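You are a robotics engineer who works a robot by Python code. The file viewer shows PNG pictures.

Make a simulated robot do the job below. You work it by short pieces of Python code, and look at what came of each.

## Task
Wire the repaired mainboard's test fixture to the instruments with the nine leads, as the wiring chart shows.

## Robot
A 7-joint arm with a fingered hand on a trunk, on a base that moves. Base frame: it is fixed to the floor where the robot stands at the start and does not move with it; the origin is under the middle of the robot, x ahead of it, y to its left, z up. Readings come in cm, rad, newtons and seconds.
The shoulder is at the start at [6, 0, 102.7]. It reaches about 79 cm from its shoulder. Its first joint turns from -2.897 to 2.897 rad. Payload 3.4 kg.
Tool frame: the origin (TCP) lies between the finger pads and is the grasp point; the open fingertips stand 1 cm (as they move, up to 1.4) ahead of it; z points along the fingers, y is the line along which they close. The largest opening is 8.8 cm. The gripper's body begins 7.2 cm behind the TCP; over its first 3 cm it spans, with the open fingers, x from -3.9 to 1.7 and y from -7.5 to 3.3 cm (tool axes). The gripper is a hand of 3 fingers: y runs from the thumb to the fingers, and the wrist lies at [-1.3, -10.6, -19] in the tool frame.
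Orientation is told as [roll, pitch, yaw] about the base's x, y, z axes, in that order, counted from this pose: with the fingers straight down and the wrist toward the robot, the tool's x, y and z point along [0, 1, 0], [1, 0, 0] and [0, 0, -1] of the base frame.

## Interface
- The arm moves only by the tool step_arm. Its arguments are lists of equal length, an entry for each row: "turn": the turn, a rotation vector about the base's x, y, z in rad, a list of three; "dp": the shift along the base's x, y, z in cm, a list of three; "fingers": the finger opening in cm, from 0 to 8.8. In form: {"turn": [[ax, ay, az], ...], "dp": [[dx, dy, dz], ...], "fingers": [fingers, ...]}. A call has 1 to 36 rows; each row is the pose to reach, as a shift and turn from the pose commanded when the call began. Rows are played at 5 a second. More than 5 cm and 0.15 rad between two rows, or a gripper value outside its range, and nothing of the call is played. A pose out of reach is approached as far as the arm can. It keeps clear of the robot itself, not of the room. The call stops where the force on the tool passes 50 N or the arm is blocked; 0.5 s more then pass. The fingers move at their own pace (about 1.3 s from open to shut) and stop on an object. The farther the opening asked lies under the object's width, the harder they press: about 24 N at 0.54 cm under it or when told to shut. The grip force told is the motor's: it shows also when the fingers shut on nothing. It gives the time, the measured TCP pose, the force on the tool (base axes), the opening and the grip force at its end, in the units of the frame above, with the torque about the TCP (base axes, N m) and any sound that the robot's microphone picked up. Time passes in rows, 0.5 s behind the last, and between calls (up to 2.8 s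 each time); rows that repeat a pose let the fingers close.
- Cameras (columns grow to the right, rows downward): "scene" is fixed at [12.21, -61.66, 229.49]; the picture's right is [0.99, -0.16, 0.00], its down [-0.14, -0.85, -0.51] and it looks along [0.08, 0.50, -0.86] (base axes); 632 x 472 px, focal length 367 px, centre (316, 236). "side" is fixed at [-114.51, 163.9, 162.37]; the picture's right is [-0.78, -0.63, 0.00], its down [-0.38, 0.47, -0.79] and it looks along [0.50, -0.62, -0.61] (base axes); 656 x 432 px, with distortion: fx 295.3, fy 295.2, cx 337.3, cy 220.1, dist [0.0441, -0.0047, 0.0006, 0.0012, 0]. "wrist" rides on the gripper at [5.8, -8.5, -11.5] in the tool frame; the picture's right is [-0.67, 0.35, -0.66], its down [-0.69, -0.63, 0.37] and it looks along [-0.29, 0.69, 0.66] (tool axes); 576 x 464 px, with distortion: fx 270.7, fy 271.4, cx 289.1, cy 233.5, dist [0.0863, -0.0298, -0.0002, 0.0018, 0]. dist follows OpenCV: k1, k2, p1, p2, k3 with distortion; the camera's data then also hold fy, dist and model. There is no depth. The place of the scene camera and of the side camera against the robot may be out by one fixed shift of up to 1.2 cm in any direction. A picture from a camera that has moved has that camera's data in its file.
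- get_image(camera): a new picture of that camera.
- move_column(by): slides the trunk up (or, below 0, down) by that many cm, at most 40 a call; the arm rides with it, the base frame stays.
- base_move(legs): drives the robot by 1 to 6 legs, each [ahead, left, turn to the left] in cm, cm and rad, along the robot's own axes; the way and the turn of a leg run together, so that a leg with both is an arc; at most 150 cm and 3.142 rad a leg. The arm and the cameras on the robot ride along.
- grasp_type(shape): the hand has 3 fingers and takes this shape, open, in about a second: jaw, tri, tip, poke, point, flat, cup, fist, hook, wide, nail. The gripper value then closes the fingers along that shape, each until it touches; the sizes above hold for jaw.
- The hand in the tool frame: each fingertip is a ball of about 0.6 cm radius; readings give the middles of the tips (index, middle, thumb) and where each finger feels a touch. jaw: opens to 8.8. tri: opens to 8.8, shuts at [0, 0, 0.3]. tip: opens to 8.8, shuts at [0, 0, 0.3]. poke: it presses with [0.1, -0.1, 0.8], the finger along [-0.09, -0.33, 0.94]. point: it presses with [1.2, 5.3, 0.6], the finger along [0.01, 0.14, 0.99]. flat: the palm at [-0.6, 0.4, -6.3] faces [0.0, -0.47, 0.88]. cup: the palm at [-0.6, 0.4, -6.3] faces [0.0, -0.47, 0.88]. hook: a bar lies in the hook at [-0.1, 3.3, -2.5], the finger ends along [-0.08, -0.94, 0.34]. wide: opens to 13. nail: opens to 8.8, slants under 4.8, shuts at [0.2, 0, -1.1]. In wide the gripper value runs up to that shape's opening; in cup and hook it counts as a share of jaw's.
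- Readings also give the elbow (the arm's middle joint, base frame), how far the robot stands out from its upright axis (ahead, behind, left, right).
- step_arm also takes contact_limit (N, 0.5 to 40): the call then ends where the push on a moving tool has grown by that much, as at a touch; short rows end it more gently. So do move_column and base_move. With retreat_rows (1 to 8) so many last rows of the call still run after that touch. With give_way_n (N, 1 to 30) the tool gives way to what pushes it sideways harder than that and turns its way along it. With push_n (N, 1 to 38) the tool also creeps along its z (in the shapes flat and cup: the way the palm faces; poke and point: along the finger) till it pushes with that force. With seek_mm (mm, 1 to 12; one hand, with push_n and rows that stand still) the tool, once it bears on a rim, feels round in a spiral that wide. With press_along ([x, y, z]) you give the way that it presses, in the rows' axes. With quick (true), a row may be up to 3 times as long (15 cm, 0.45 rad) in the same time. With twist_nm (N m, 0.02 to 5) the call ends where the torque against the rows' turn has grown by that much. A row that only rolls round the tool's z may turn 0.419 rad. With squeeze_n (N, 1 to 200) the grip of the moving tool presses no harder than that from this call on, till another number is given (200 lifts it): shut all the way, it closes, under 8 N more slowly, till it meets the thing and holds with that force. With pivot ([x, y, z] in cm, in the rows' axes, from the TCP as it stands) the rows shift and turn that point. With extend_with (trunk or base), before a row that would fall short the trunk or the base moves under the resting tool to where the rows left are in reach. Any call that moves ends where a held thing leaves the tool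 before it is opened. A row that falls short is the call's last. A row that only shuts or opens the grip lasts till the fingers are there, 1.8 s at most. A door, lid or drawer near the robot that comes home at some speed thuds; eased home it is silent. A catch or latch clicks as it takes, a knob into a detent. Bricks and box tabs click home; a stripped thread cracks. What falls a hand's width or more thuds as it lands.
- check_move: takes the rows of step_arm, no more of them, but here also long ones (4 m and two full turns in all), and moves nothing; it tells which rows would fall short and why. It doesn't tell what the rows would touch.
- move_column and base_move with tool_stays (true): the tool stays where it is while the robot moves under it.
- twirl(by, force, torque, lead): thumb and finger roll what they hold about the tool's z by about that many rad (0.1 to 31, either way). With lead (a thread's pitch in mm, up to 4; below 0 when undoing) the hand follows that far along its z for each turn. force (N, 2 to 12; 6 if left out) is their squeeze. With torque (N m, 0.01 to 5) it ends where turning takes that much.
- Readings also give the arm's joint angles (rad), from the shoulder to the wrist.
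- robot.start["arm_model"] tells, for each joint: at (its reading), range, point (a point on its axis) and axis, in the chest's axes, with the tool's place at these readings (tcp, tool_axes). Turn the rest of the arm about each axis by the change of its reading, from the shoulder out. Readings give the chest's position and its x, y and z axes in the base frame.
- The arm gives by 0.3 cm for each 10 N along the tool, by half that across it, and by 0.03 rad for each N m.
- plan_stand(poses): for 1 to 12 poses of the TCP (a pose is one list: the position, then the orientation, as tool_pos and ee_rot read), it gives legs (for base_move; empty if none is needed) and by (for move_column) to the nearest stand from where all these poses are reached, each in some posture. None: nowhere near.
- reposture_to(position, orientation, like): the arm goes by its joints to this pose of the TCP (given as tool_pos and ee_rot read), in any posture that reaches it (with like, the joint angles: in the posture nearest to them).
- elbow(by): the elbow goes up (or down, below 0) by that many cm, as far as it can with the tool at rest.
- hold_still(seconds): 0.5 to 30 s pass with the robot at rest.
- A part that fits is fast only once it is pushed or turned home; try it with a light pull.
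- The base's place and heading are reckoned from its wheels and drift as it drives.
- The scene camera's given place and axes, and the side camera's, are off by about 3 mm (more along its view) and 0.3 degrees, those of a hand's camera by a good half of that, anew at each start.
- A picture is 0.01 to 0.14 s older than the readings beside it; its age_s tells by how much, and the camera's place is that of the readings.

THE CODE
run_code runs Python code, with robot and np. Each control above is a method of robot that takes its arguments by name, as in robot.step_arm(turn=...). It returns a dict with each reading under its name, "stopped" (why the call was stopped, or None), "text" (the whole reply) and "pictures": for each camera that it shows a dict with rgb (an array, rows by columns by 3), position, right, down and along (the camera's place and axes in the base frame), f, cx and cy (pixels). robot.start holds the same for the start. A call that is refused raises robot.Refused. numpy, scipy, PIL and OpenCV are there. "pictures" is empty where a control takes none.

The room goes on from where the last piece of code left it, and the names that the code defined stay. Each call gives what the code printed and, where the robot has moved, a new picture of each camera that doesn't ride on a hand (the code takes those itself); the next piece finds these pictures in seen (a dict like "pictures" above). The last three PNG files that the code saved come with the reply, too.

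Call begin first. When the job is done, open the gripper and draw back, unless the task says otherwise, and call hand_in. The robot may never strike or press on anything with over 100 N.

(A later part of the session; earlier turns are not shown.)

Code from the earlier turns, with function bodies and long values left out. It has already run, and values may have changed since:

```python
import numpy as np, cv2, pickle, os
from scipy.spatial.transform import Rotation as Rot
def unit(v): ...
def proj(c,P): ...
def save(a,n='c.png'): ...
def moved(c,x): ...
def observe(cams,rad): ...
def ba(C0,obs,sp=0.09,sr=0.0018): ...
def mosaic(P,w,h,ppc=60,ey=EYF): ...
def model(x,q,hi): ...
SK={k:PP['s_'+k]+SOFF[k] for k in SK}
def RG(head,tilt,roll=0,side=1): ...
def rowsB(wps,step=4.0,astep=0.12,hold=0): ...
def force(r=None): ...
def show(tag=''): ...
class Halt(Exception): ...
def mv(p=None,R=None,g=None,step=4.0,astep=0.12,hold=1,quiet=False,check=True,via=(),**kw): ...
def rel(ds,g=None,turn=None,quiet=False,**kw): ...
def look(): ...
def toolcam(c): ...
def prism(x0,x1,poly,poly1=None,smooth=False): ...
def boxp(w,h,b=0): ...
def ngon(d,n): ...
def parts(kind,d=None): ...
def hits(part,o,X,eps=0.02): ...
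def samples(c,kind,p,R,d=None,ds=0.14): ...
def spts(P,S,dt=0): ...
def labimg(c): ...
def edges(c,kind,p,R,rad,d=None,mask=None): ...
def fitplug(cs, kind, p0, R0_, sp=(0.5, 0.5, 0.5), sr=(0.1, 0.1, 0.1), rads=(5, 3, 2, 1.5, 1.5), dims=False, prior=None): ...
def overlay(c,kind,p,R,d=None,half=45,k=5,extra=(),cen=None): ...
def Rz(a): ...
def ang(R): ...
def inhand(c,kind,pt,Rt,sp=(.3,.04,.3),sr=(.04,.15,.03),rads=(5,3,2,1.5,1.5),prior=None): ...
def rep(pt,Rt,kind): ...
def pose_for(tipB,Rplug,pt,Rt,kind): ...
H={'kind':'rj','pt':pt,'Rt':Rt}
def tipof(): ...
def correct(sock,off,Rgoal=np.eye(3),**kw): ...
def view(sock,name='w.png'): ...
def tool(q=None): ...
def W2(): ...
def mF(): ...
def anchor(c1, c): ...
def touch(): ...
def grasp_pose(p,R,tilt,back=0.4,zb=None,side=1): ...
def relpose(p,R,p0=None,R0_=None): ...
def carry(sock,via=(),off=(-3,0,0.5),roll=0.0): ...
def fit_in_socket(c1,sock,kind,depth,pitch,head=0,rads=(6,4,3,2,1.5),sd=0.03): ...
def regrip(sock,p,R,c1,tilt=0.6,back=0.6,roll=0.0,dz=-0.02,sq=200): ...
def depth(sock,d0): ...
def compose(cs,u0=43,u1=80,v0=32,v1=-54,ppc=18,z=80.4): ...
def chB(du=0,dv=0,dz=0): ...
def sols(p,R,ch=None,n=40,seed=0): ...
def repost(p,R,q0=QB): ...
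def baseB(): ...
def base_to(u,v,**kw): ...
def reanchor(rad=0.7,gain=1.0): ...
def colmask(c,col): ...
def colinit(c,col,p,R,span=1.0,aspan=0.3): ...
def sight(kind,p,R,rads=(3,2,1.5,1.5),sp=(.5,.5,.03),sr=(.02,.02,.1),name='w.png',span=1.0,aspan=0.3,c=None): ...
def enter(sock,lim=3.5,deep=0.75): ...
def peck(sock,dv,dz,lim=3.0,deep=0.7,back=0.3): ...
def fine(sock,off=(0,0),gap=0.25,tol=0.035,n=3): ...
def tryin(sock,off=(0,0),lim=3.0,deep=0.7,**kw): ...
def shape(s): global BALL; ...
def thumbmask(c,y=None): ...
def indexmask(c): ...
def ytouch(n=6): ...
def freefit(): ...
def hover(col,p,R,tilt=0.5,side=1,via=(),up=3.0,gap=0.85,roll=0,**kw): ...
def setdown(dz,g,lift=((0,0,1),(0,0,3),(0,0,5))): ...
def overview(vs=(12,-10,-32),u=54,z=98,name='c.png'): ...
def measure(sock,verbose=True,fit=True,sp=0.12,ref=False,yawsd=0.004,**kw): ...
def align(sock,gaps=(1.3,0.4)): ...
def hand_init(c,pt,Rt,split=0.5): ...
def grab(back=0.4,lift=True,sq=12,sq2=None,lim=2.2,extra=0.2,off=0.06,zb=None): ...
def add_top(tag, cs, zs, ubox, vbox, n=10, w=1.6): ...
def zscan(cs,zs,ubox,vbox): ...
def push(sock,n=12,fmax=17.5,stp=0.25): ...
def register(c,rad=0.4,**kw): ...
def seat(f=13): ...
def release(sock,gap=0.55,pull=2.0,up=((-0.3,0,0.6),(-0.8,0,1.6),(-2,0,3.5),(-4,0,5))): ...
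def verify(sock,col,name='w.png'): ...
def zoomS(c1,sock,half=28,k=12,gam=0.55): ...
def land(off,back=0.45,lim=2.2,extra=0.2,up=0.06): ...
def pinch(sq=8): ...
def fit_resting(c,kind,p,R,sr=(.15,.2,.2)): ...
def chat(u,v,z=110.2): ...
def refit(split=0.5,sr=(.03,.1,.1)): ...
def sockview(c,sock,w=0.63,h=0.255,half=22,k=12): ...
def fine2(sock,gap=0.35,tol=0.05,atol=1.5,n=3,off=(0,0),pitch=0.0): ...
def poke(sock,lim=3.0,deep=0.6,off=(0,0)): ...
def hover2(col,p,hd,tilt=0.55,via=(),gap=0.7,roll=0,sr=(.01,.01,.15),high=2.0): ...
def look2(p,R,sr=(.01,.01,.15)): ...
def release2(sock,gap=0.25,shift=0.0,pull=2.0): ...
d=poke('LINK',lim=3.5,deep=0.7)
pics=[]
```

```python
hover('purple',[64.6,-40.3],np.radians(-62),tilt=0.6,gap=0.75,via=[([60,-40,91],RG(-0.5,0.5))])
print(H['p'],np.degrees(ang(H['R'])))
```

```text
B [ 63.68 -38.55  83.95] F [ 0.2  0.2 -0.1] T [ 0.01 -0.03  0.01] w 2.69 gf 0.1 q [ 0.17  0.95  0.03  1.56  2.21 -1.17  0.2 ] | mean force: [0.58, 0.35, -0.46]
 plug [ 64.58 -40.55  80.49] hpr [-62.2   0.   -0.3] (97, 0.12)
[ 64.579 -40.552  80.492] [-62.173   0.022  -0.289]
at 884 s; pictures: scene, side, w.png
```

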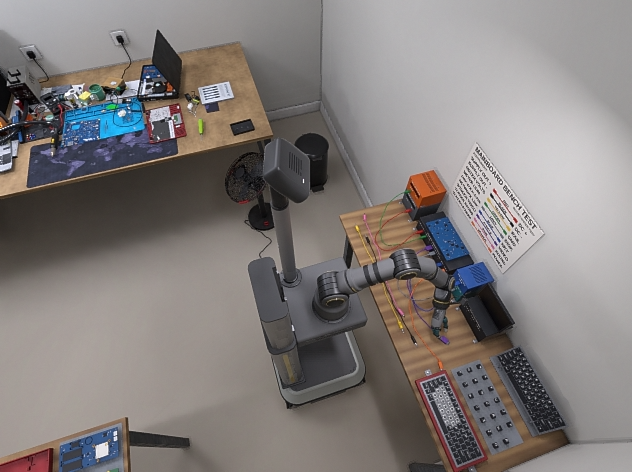

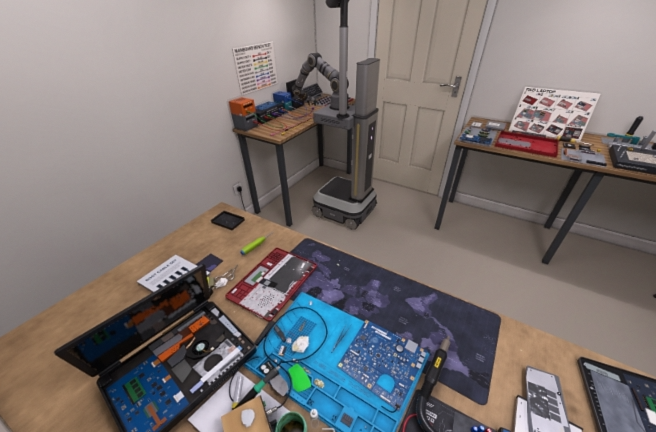

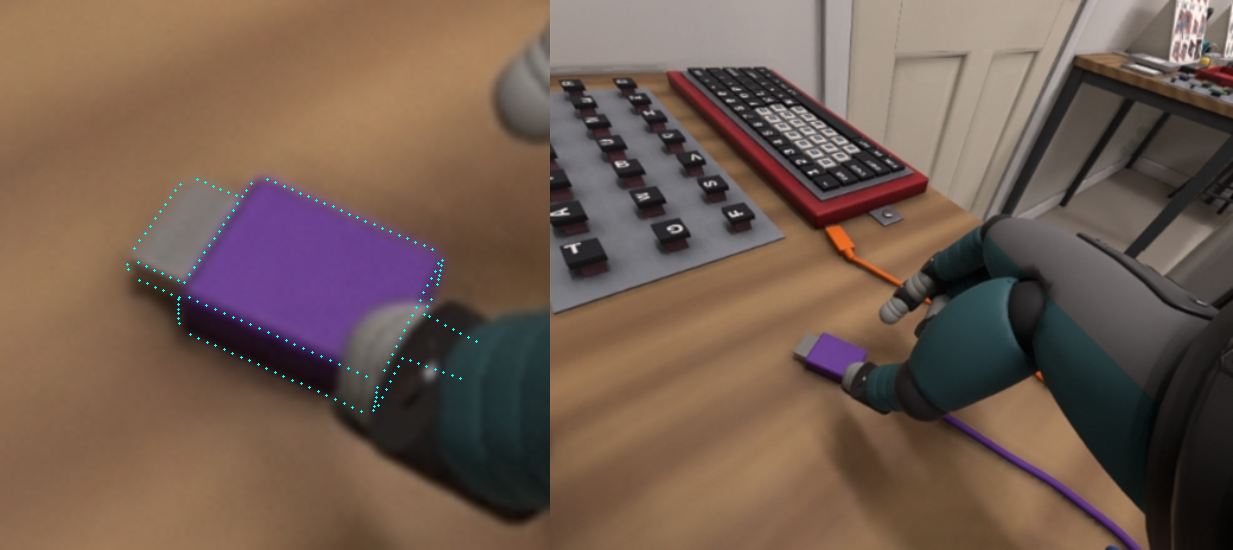

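```python
grab(back=0.7,sq=15,sq2=200,lim=2.8,off=0.02,lift=False)
rel([[0,0,0],[0,0,0.5],[0,0,1.2],[0,0,1.2]],squeeze_n=200,quiet=True)
mv([68.5,-42,82.3],RG(np.radians(-55),0.6),step=1.0,astep=0.06,hold=2,contact_limit=2.5)
print(mF().round(2))
mv([71,-42.5,82.6],RG(np.radians(-25),0.6),step=1.0,astep=0.06,hold=3,contact_limit=2.5)
print(mF().round(2))
o=refit(0.6); save(np.hstack([o,cv2.resize(look()['rgb'],(683,550))]),'w.png')
```

```text
B [ 64.17 -39.83  81.03] F [-0.6 -0.5  1.3] T [0.01 0.01 0.01] w 2.77 gf 0.0 q [ 0.18  1.06  0.02  1.48  2.19 -1.14  0.21] | touch: [[-0.36, 2.06, 0.92], -, [-0.42, -2.21, 0.96]] ; stopped in row 9: the force on the tool changed by as much as was asked; the commanded pose now lies on the row's line, as far along as the tool got
 B [ 64.12 -39.81  81.05] F [-1.1  1.1  0.2] T [ 0.02 -0.03  0.01] w 1.81 gf 6.9 q [ 0.19  1.06  0.02  1.48  2.19 -1.13  0.21] | mean force: [-0.09, 0.04, 1.36] ; touch: [[0.1, 1.01, 0.31], -, [0.02, -1.11, 0.33]]
 in tool [ 0.421 -0.051  0.76 ] axis [ 0.822 -0.001  0.569] | bench tip [ 65.596 -42.488  80.662] head/pitch/roll deg [-62.    0.1  -0.7]
(90, 0.15) touch [-0.05   0.038] [[0.09, 1.28, 0.29], [-0.73, -0.32, -4.58], [0.06, -1.46, 0.19]]
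 B [ 68.58 -41.99  82.13] F [-0.4  0.5 -0.6] T [0.02 0.05 0.  ] w 1.57 gf 10.7 q [ 0.22  1.1   0.03  1.33  2.14 -1.12  0.05] | mean force: [-0.24, -0.01, -0.19] ; touch: [[0.1, 0.94, 0.31], -, [0.1, -1.02, 0.18]]
[-0.24  0.03 -0.19]
 B [ 70.91 -42.58  82.68] F [-0.2  1.   0.7] T [ 0.03 -0.02 -0.02] w 1.57 gf 10.5 q [ 0.2   0.95 -0.08  1.64  1.72 -0.7   0.07] | mean force: [-0.5, 0.1, -0.02] ; touch: [[0.15, 1.04, 0.28], -, [0.26, -1.06, 0.24]]
[-0.48  0.17 -0.02]
 in tool [ 0.464 -0.005  0.859] axis [0.827 0.043 0.56 ] | bench tip [ 73.713 -44.014  82.255] head/pitch/roll deg [-27.8  -0.4  -0.2]
(89, 0.18) touch [-0.025 -0.001] [[0.09, 1.28, 0.29], [-0.71, -0.21, -4.9], [0.2, -1.48, 0.22]]
at 896 s; pictures: scene, side, w.png
```

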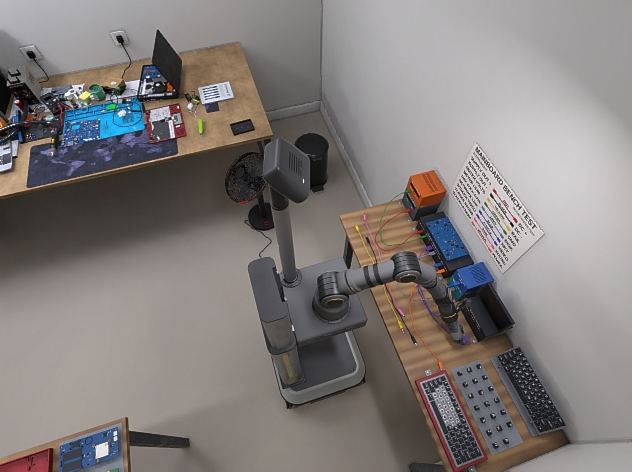

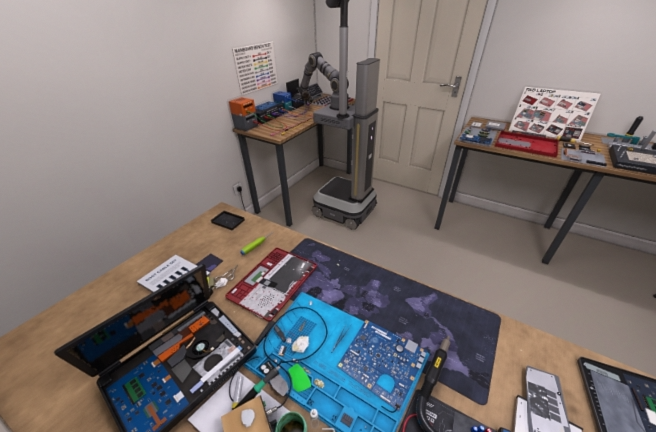

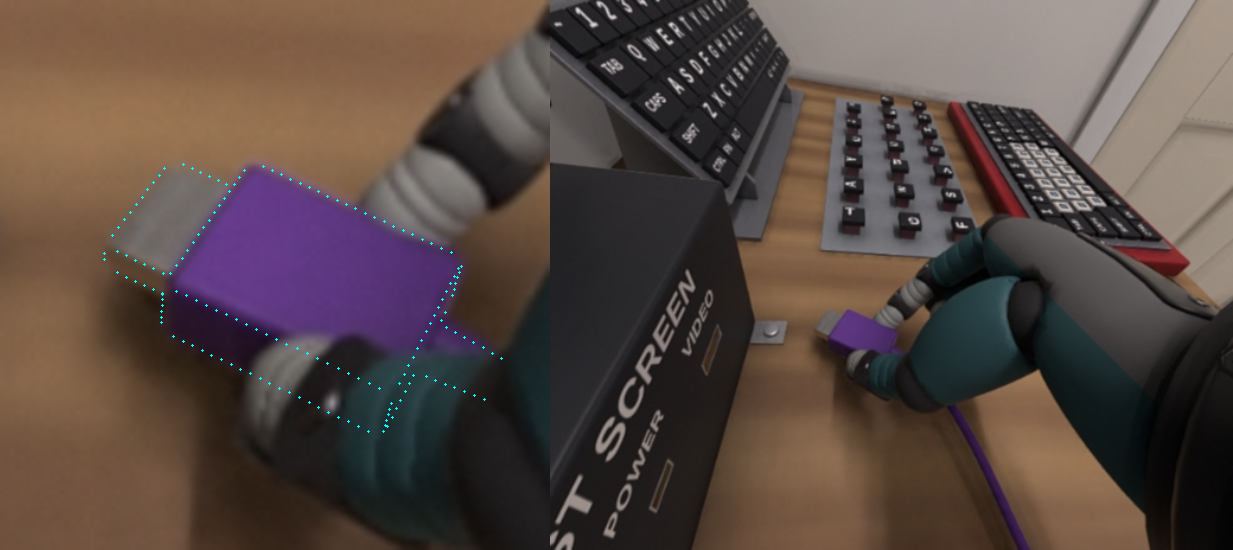

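```python
def carry2(sock,via=(),off=(-3,0,0.5),roll=0.0,**kw):
    Rp=Rot.from_euler('x',roll).as_matrix()
    if H['kind'] in('ban','jack'):
        a=H['Rt'][:,0]; y=unit(np.array([0,-1.,0])-a*(-a[1])); Rt=np.array([a,y,np.cross(a,y)]).T
    else: Rt=H['Rt']
    Ra=Rp@Rt.T; pa=SK[sock]+np.array(off)-Ra@tipof()
    kw.setdefault('step',2.5); kw.setdefault('astep',0.09)
    mv(pa,Ra,via=via,hold=2,**kw)
carry2('sVIDEO',off=(-1.8,0,0.2),step=1.0,astep=0.07,contact_limit=3)
refit(0.6)
measure('sVIDEO',ref=True,yawsd=0.02,sp=0.2)
correct('sVIDEO',[-0.9,0,0],Rot.from_euler('y',0.01).as_matrix()); measure('sVIDEO',yawsd=0.01)
fine2('sVIDEO',gap=0.42,pitch=0.5); view('sVIDEO','v.png'); show()
```

```text
B [ 72.55 -40.95  85.21] F [0.  0.3 0.7] T [0.01 0.05 0.01] w 1.58 gf 10.9 q [ 0.26  0.8  -0.13  1.84  0.95 -0.39  0.38] | mean force: [0.16, 0.32, -0.28] ; touch: [[0.05, 0.89, 0.32], -, [0.26, -1.12, 0.22]]
 in tool [ 0.493 -0.015  0.829] axis [0.852 0.044 0.521] | bench tip [ 75.701 -40.888  84.912] head/pitch/roll deg [ 0.1 -2.7  0.9]
(90, 0.14) touch [-0.041 -0.037] [[0.09, 1.28, 0.29], [-0.71, -0.21, -4.9], [0.2, -1.48, 0.22]]
 tip [-1.62  0.06  0.27] hpr [ 0.2 -2.7  1. ] (90, 0.17) lm 8 d [-0.02 -0.05 -0.21] pt [ 0.5  -0.02  0.81] ax [0.852 0.043 0.522] w 1.58 gf 10.9
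 tip [-0.93 -0.03 -0.11] hpr [ 0.3  1.7 -0.3] (83, 0.24) lm 8 d [-0.04 -0.11 -0.11] pt [ 0.44 -0.03  0.83] ax [0.844 0.042 0.535] w 1.57 gf 10.7
 tip [-0.39  0.06 -0.01] hpr [-0.   0.8  0.1] (78, 0.28) lm 7 d [-0.02 -0.    0.  ] pt [ 0.45 -0.04  0.82] ax [0.841 0.041 0.539] w 1.57 gf 11.1
 tip [-0.38  0.07  0.  ] hpr [0.1 1.  0. ] (79, 0.26) lm 7 d [-0.03 -0.02  0.02] pt [ 0.45 -0.05  0.81] ax [0.839 0.04  0.542] w 1.57 gf 10.7
 tip [-0.48 -0.06  0.04] hpr [ 0.2  1.4 -0. ] (82, 0.19) lm 7 d [ 0.18 -0.08 -0.18] pt [ 0.45 -0.05  0.79] ax [0.836 0.039 0.548] w 1.57 gf 10.8
 B [ 73.57 -41.07  85.15] F [ 0.2  0.5 -1. ] T [-0.03  0.03 -0.04] w 1.57 gf 10.8 q [ 0.14  0.84 -0.25  1.76  1.19 -0.32  0.2 ] | mean force: [-0.13, 0.15, -0.43] ; touch: [[0.13, 0.88, 0.26], -, [0.04, -1.08, 0.21]]
at 902 s; pictures: scene, side, v.png
```

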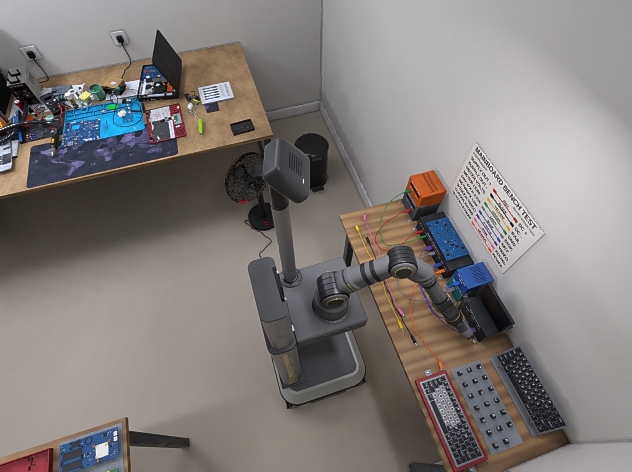

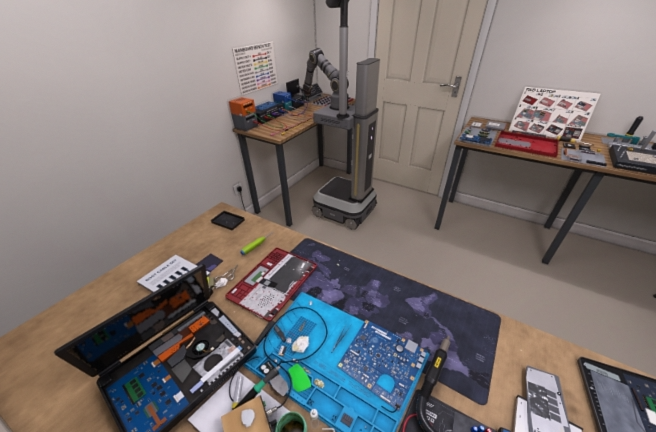

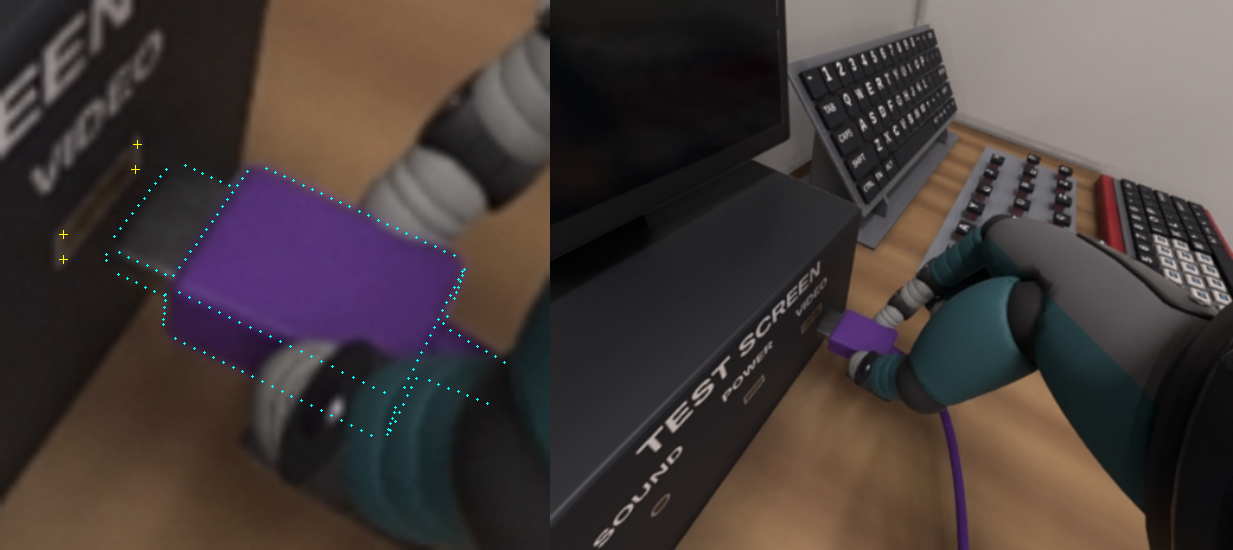

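```python
measure('sVIDEO',yawsd=0.01)
d=poke('sVIDEO',lim=3.5,deep=0.55); print(d,mF().round(1))
if d>0.1:
    s=push('sVIDEO',n=10,stp=0.22)
    if s:
        seat(); release('sVIDEO',gap=0.6); verify('sVIDEO','purple','v.png')
```

```text
tip [-0.48 -0.06  0.03] hpr [ 0.2  1.5 -0. ] (83, 0.24) lm 7 d [ 0.18 -0.08 -0.18] pt [ 0.45 -0.05  0.79] ax [0.835 0.038 0.548] w 1.57 gf 10.8
 B [ 74.46 -41.06  85.12] F [-1.8 -0.2 -1.1] T [ 0.02  0.01 -0.01] w 1.55 gf 19.2 q [ 0.12  0.86 -0.27  1.72  1.25 -0.3   0.15] | touch: [[-0.09, 0.9, 0.37], -, [0.13, -1.1, 0.15]] ; stopped in row 10: the force on the tool changed by as much as was asked; the commanded pose now lies on the row's line, as far along as the tool got
 tip [0.22 0.04 0.02] hpr [ 0.2  1.  -0.1] (72, 0.23) lm 7 d [ 0.05 -0.   -0.19] pt [ 0.39 -0.07  0.75] ax [0.839 0.038 0.542] w 1.55 gf 19.2
0.21616563911132403 [-1.8 -0.2 -1.1]
 F [-4.1 -0.3  0.1] [[0.03, 0.86, 0.35], None, [0.12, -1.12, 0.15]] []  tip [0.23 0.03 0.03] hpr [0.1 2.6 0. ] (61, 0.2) lm 7 d [-0.04 -0.03 -0.2 ] pt [ 0.34 -0.08  0.66] ax [0.824 0.037 0.565] w 1.5 gf 24.1
 F [-6.8 -0.   0.8] [[-0.03, 0.9, 0.27], None, [0.06, -1.05, 0.24]] []  tip [ 0.31 -0.05 -0.05] hpr [ 0.2  5.3 -0.1] (58, 0.44) lm 6 d [ 0.06 -0.04 -0.18] pt [ 0.26 -0.09  0.63] ax [0.797 0.036 0.603] w 1.46 gf 24.1
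 F [-9.2 -0.3  0.7] [[0.01, 0.9, 0.25], None, [-0.06, -1.08, 0.15]] []  tip [ 0.42 -0.04 -0.1 ] hpr [ 0.2  6.3 -0.1] (59, 0.36) lm 6 d [ 0.11 -0.07 -0.18] pt [ 0.26 -0.08  0.64] ax [0.788 0.036 0.615] w 1.46 gf 23.7
 F [-11.9   0.1   1.4] [[0.0, 0.92, 0.28], None, [-0.03, -1.12, 0.24]] []  tip [ 0.46 -0.06 -0.11] hpr [ 0.1  6.5 -0.1] (54, 0.4) lm 6 d [-0.02 -0.1  -0.18] pt [ 0.21 -0.09  0.6 ] ax [0.787 0.035 0.616] w 1.46 gf 24.0
 F [-11.4   0.8   0.8] [[-0.01, 0.93, 0.33], None, [-0.02, -1.08, 0.2]] ['heard: snap']  tip [ 0.84 -0.08 -0.13] hpr [ 0.2  6.  -0.1] (55, 0.41) lm 6 d [ 0.05 -0.1  -0.16] pt [ 0.24 -0.08  0.64] ax [0.789 0.035 0.614] w 1.47 gf 23.7
 F [-11.1   0.7  -0.2] [[-0.09, 0.95, 0.29], None, [0.12, -1.09, 0.28]] []  tip [ 0.85 -0.01 -0.05] hpr [ 0.2  5.3 -0.1] (56, 0.21) lm 6 d [ 0.07 -0.14 -0.19] pt [ 0.25 -0.08  0.61] ax [0.797 0.035 0.603] w 1.5 gf 24.0
 seat [-13.7   1.3  -0.1]
 pull test [ 2.9  1.1 -1.8] None
 B [ 75.11 -41.03  84.94] F [0.  0.1 0.4] T [ 0.01 -0.02  0.05] w 2.51 gf 0.1 q [ 0.11  0.88 -0.28  1.7   1.31 -0.3   0.11] | mean force: [-0.02, -0.24, -0.06]
 B [ 71.07 -41.03  90.18] F [ 0.4 -0.6 -0.5] T [-0.02  0.03  0.01] w 2.51 gf 0.0 q [ 0.1   0.64 -0.31  1.92  1.25 -0.28  0.1 ] | 
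register n 8 d [ 0.021 -0.047 -0.152] mrad [ 0.3 -0.2 -0.5]
 gap to the front -0.02 (119, 0.34)
at 921 s; pictures: scene, side, z.png, w.png, v.png
```

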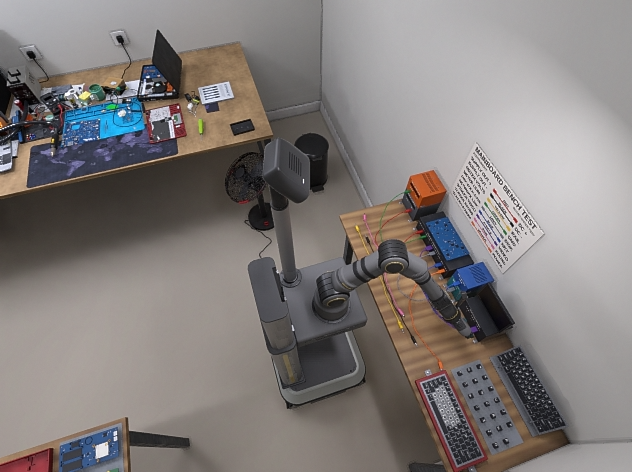

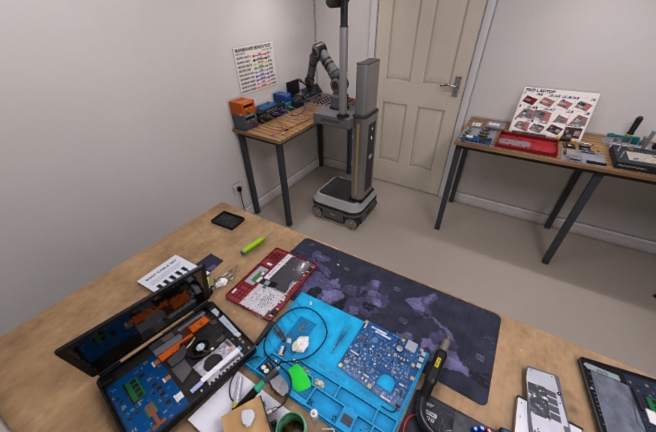

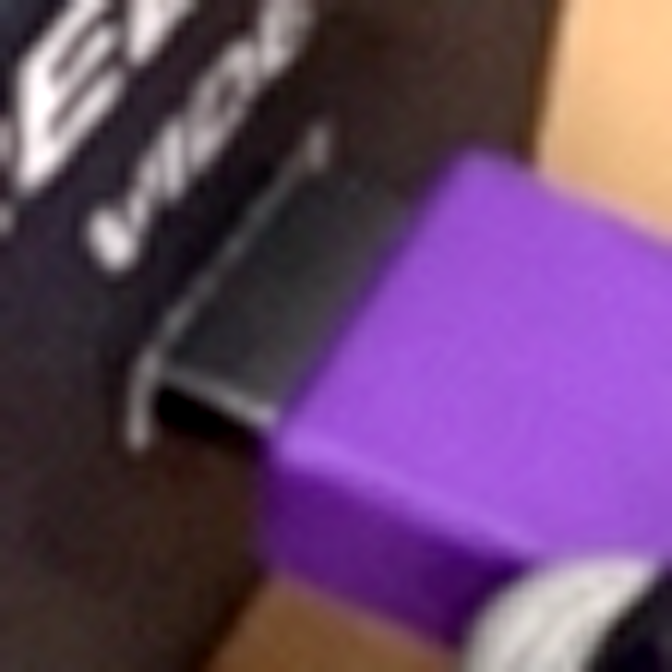

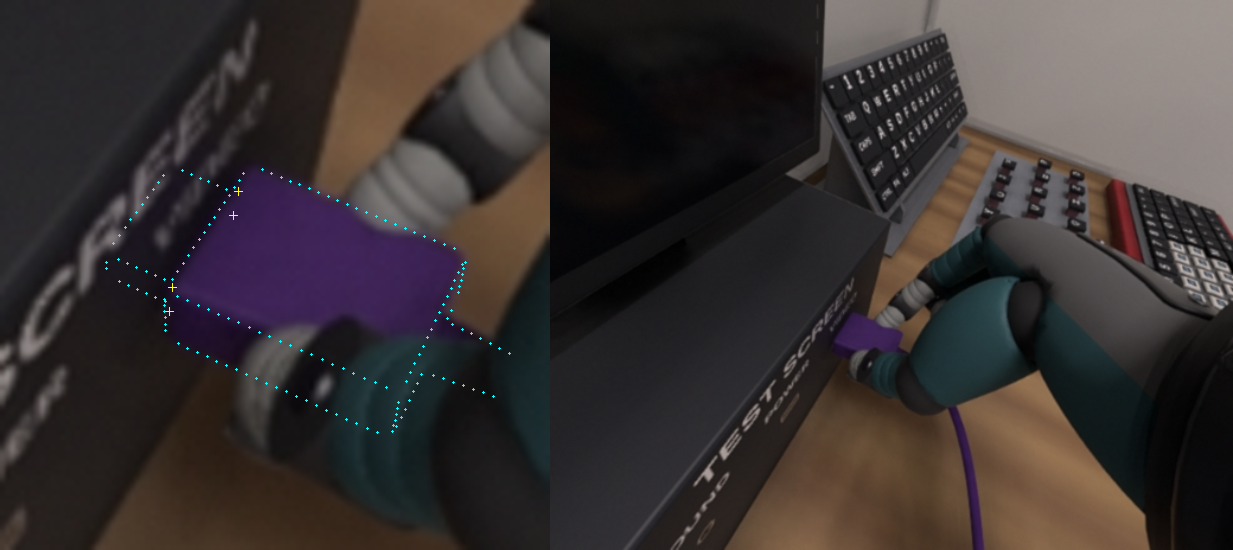

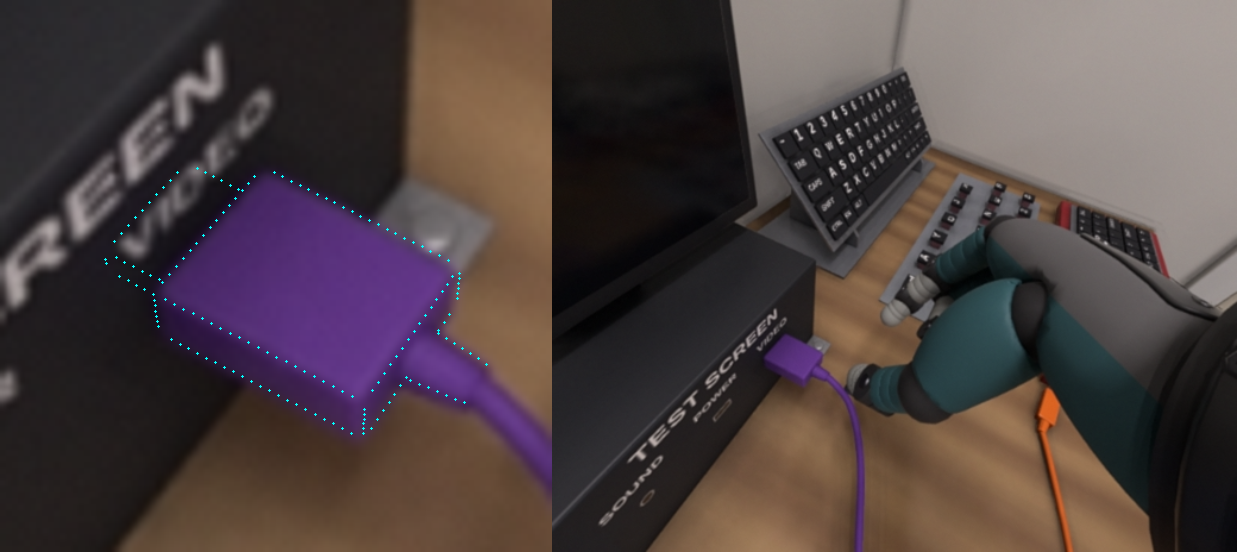

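```python
pics=[]
mv([63,-38,93],RG(0.1,0.35),via=[([67,-41,93],RG(0,0.5))],hold=2); pics.append(register(look())[0])
mv([60,-42,88],RG(0.5,0.55),hold=2); pics.append(register(look())[0])
mv([60,-30,97],RG(0.3,0.2),hold=2); pics.append(register(look())[0])
save(np.hstack([p_['rgb'] for p_ in pics]),'w.png')
# purple span: nearest crossing of the two views in planes v=const
def span(cs,col,vs,us=np.arange(60,76,0.1),zs=np.arange(80,88,0.1)):
    Ms=[cv2.GaussianBlur(colmask(c,col).astype(np.float32),(0,0),1.2) for c in cs]
    for v in vs:
        U,Z=np.meshgrid(us,zs); G=np.stack([U,np.full_like(U,v),Z],-1); s=0
        for c,M in zip(cs,Ms):
            uv=proj(c,G).astype(np.float32); s=s+cv2.remap(M,uv[...,0],uv[...,1],cv2.INTER_LINEAR)
        i=np.unravel_index(s.argmax(),s.shape); print(v,'u',U[i].round(1),'z',Z[i].round(1),s.max().round(2))
span(pics,'purple',[-39,-37,-35,-33,-31,-28])
```

```text
B [ 62.93 -38.07  92.94] F [-0.4  0.3  0.4] T [-0.01 -0.02  0.  ] w 2.51 gf 0.0 q [ 0.03  0.34 -0.34  2.19  1.72 -0.35 -0.56] | mean force: [-0.69, 0.44, 0.26]
register n 5 d [ 0.082  0.051 -0.112] mrad [ 0.3 -0.   0.1]
 B [ 59.97 -41.93  88.07] F [-0.8 -0.7 -0.5] T [0.02 0.01 0.  ] w 2.51 gf 0.1 q [ 1.09  0.51  0.32  2.26 -0.35 -0.4   0.76] | mean force: [0.82, 0.88, 0.4]
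register n 6 d [ 0.017 -0.05  -0.214] mrad [-0.2  0.3  0.1]
 B [ 60.05 -29.96  96.89] F [-0.4  0.4 -1.3] T [0.02 0.02 0.  ] w 2.51 gf 0.1 q [-0.18  0.06 -0.34  2.34  2.05 -0.52 -1.05] | mean force: [-0.77, 0.17, 0.31]
register n 10 d [-0.042 -0.062 -0.099] mrad [ 0.2  0.  -0.5]
-39 u 73.0 z 87.7 2.81
-37 u 69.2 z 83.2 2.59
-35 u 68.2 z 82.7 2.77
-33 u 67.3 z 82.3 2.77
-31 u 66.7 z 81.8 2.68
-28 u 65.9 z 84.6 0.95
at 926 s; pictures: scene, side, w.png
```

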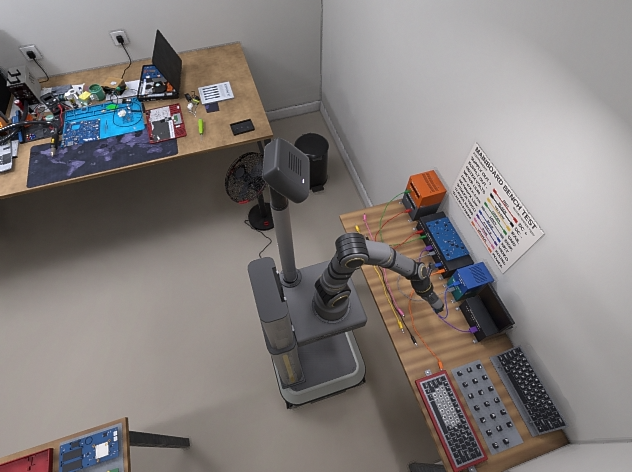

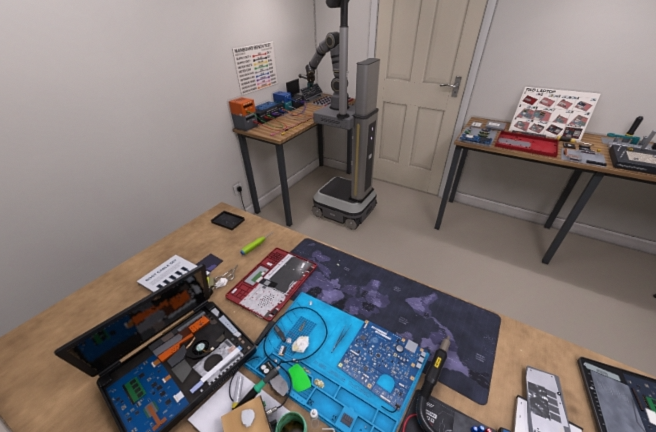

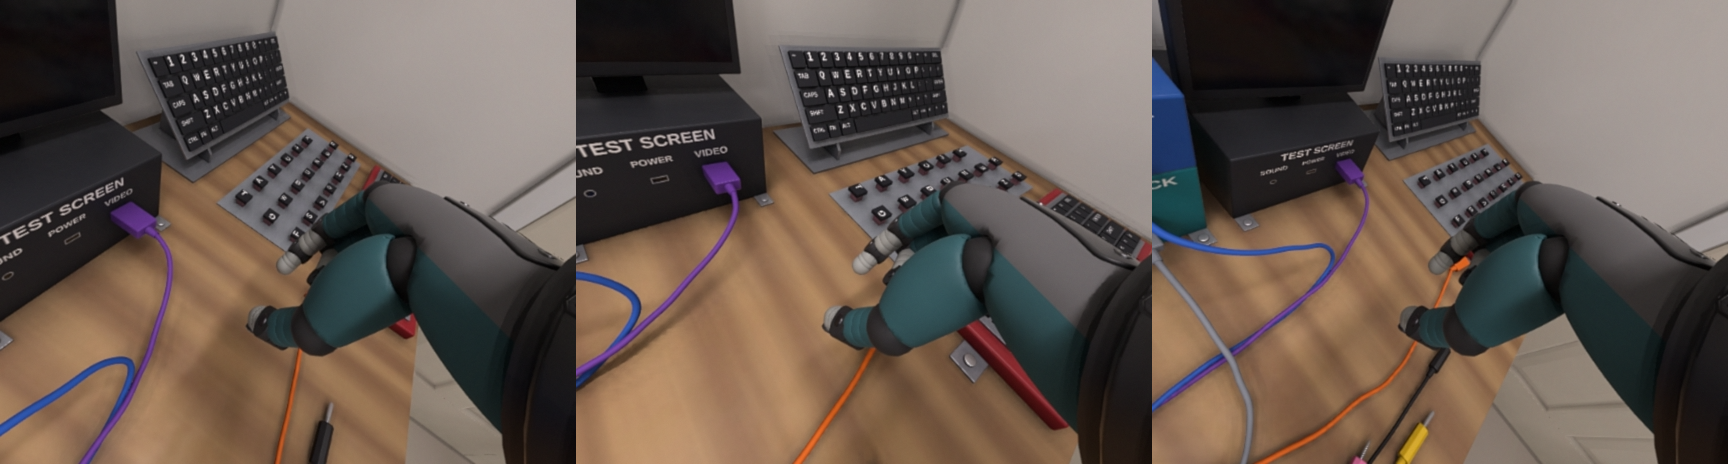

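```python
hover('orange',[58.4,-48.9],np.radians(-96),tilt=0.55,gap=0.65,via=[([58,-38,94],RG(-0.6,0.45))])
print(H['p'],np.degrees(ang(H['R'])))
c=H['c']; save(compose([c],u0=50,u1=70,v0=-40,v1=-58,ppc=45,z=80.1),'top.png')
for c_,nm in((pics[1],'a'),):
    x,y=np.round(proj(c_,[64,-51.3,80.1])).astype(int)
    save(cv2.resize(c_['rgb'][y-45:y+45,x-60:x+60],None,fx=8,fy=8,interpolation=cv2.INTER_CUBIC),'z.png'); print(c_['position'])
```

```text
B [ 58.53 -46.78  83.96] F [ 0.2  0.4 -0.5] T [0.   0.   0.02] w 1.82 gf 0.0 q [ 0.38  1.14 -0.04  1.16  2.56 -1.44  0.13] | mean force: [0.43, 0.01, -0.43]
 plug [ 58.25 -48.96  80.33] hpr [-100.8    0.    -0.2] (74, 0.78)
[ 58.255 -48.964  80.331] [-100.8      0.029   -0.193]
[ 55.314 -35.045 100.7  ]
at 930 s; pictures: scene, side, w.png, top.png, z.png
```

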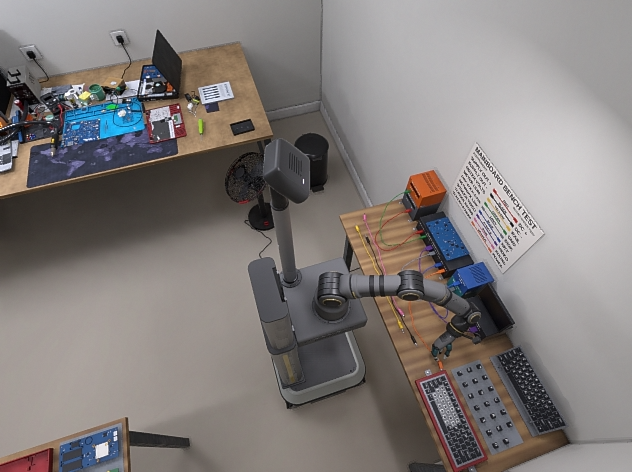

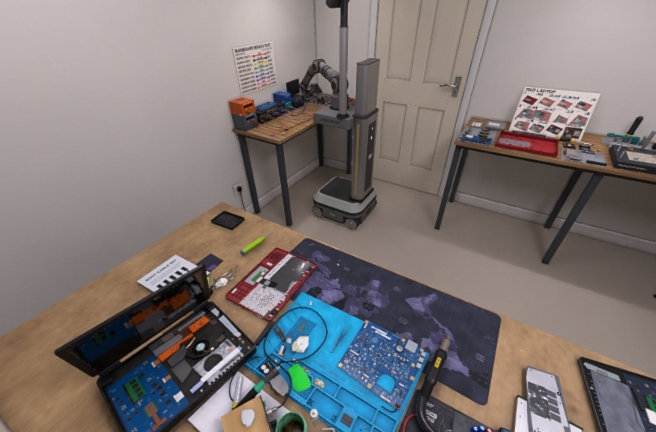

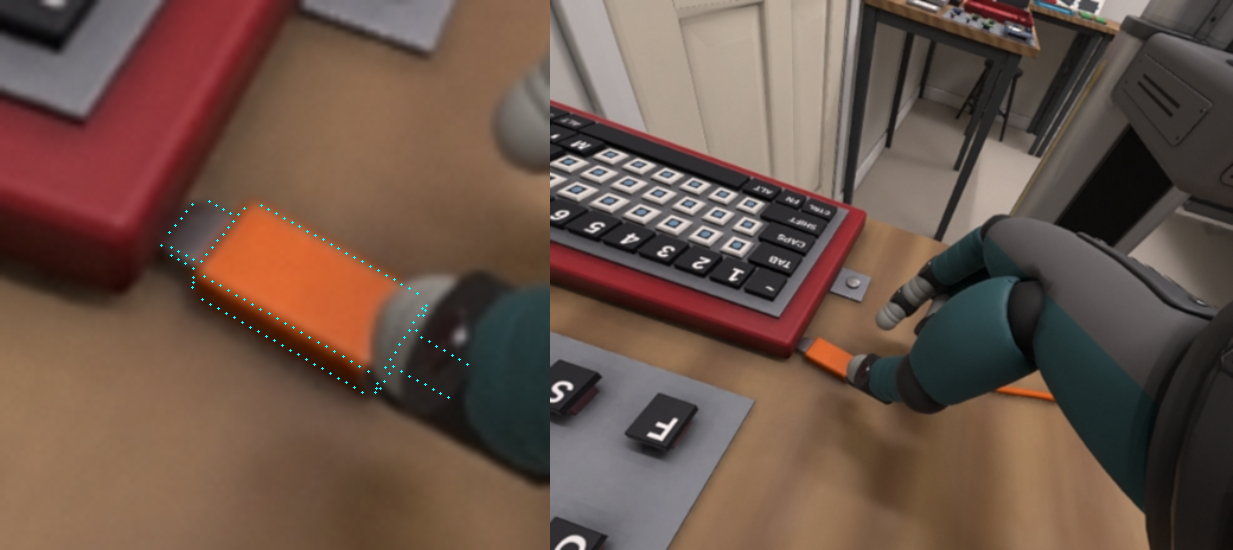

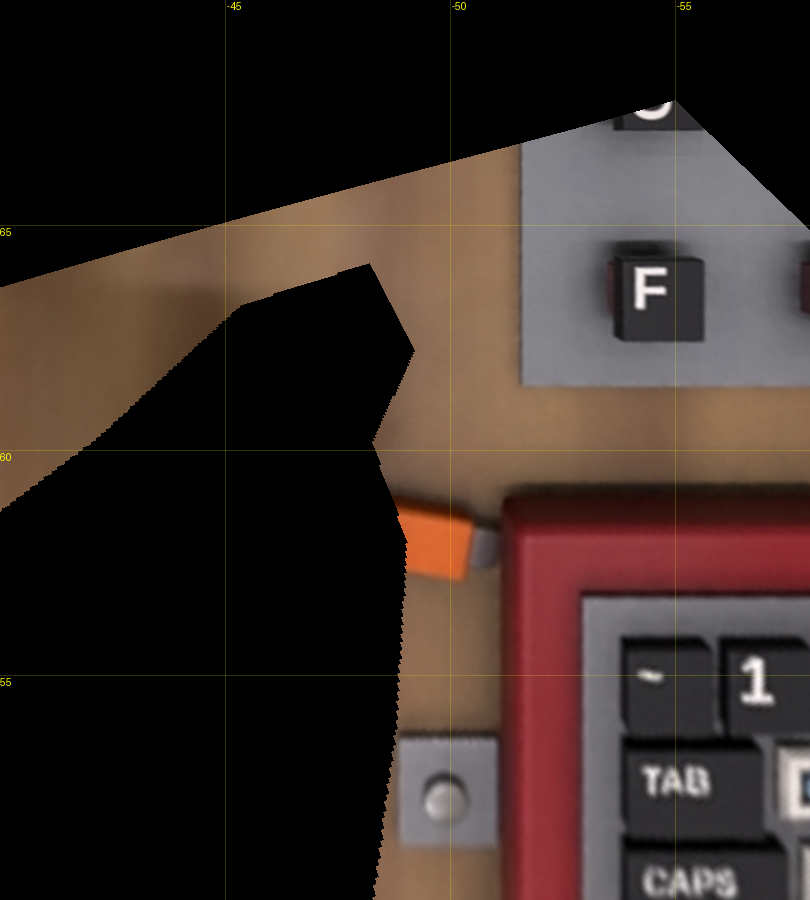

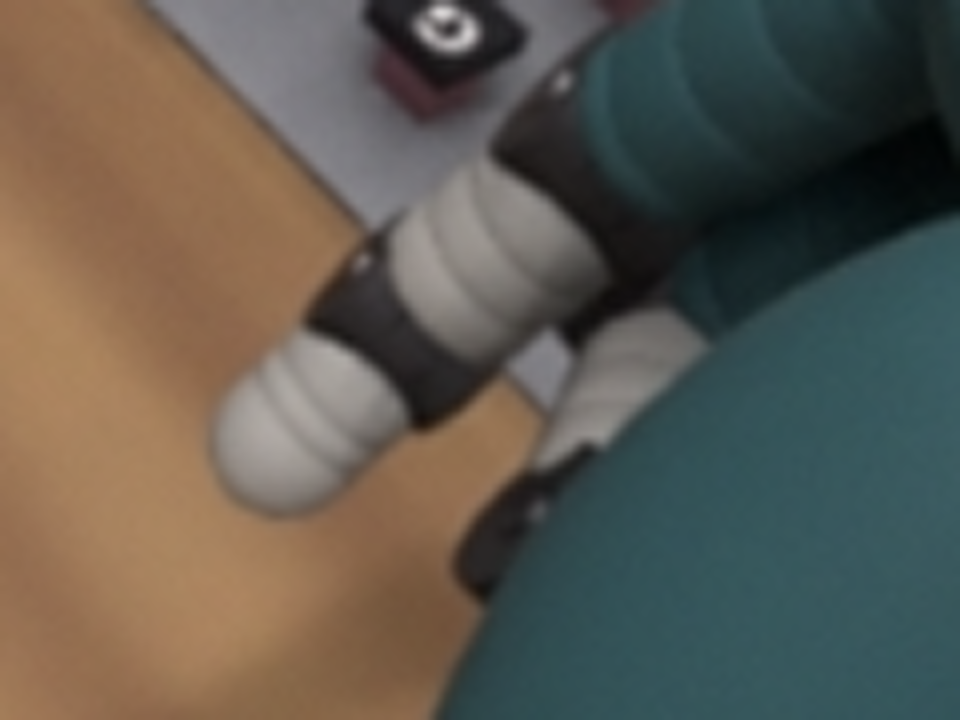

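```python
pO,RO=H['p'].copy(),H['R'].copy()
hover2('black',[52.75,-36.7],np.radians(-88),tilt=0.55,gap=0.7,via=[([57,-43,87],RG(-1.6,0.55))])
```

```text
B [ 52.61 -34.53  83.87] F [-0.2 -0.7  0.9] T [-0.01 -0.01  0.01] w 1.82 gf 0.1 q [ 0.23  0.83  0.08  1.8   2.49 -1.24  0.46] | mean force: [0.44, 0.17, -0.07]
 plug [ 52.51 -36.82  80.62] [-86.7  -0.   -0. ] (44, 0.09)
at 932 s; pictures: scene, side, w.png
```

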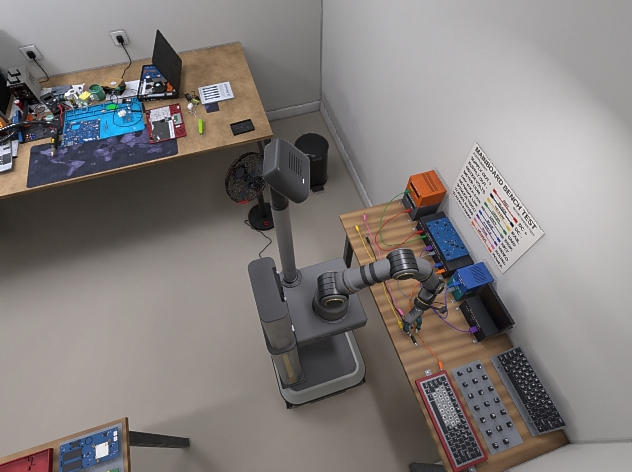

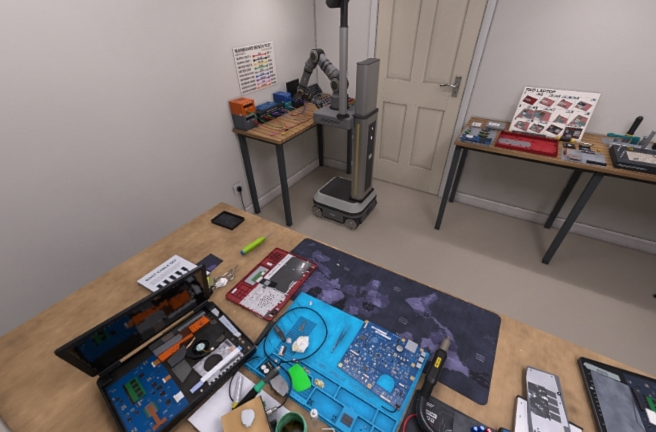

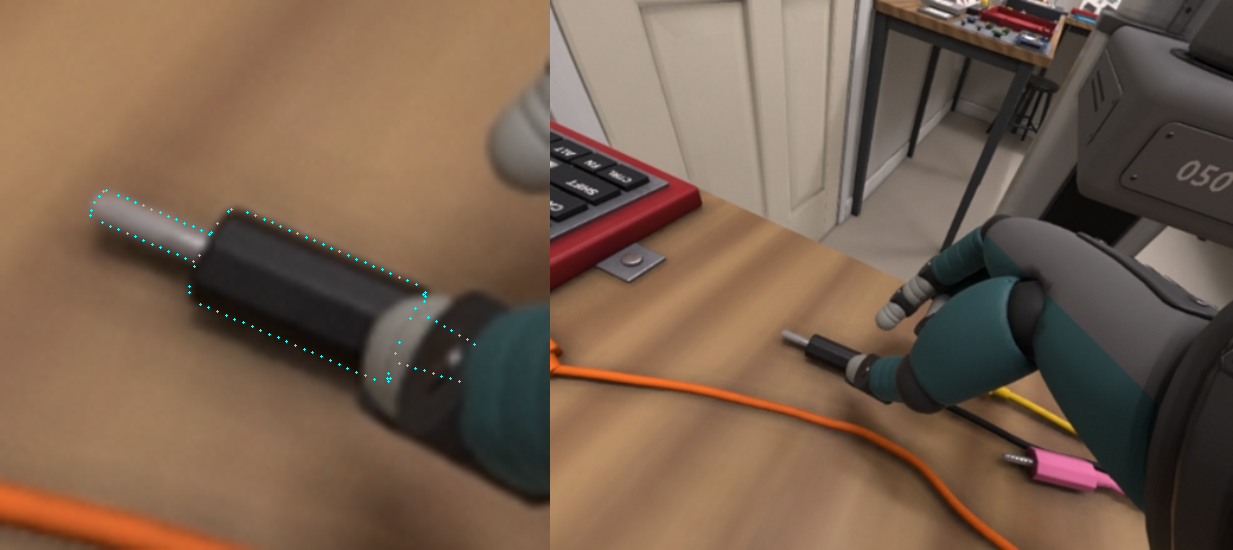

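```python
grab(back=0.4,sq=7,lim=2.6,off=0.05,lift=False)
d=np.array([1.6,-8.4,0]); n=7
rel([[0,0,0.25]]+[d*i/n+[0,0,0.3] for i in range(1,n+1)]+[d+[0,0,0.15],d+[0,0,0.05]],contact_limit=3)
rel([[0,0,0]]*3,g=1.9,quiet=True)
rel([[0,0,1],[0,0.8,2.2],[0,1.6,3],[0,1.6,3],[0,1.6,3]],quiet=True)
look2(H['p']*[1,1,0]+d+[0,0,80.62],H['R']); pK,RK=H['p'].copy(),H['R'].copy()
```

```text
B [ 52.56 -36.31  81.09] F [-0.3  0.1  1.5] T [-0.05  0.02  0.02] w 1.96 gf 0.1 q [ 0.25  0.91  0.06  1.78  2.44 -1.18  0.44] | touch: [-, -, [-0.4, -1.72, 0.89]] ; stopped in row 9: the force on the tool changed by as much as was asked; the commanded pose now lies on the row's line, as far along as the tool got
 B [ 52.6  -36.36  81.13] F [ 0.2 -0.2  0. ] T [ 0.02  0.02 -0.03] w 1.16 gf 6.9 q [ 0.25  0.91  0.06  1.78  2.44 -1.18  0.44] | mean force: [-0.01, -0.1, 0.0] ; touch: [[0.05, 0.64, 0.29], -, [0.03, -0.7, 0.19]]
 in tool [ 0.135 -0.029  0.674] axis [ 0.854 -0.023  0.519] | bench tip [ 52.903 -39.836  80.631] head/pitch/roll deg [-85.3  -0.1   0.1]
(40, 0.13) touch [-0.03   0.015] [[0.09, 0.87, 0.23], [-0.7, -0.22, -4.6], [-0.06, -1.13, 0.16]]
 B [ 54.28 -44.72  81.27] F [ 0.2  0.7 -0.6] T [0.   0.   0.01] w 1.12 gf 7.2 q [ 0.39  0.99  0.    1.58  2.39 -1.18  0.26] | touch: [[-0.04, 0.58, 0.32], -, [0.09, -0.67, 0.34]]
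 plug [ 54.24 -45.28  80.62] [-86.6   0.   -0. ] (40, 0.12)
at 945 s; pictures: scene, side, w.png
```

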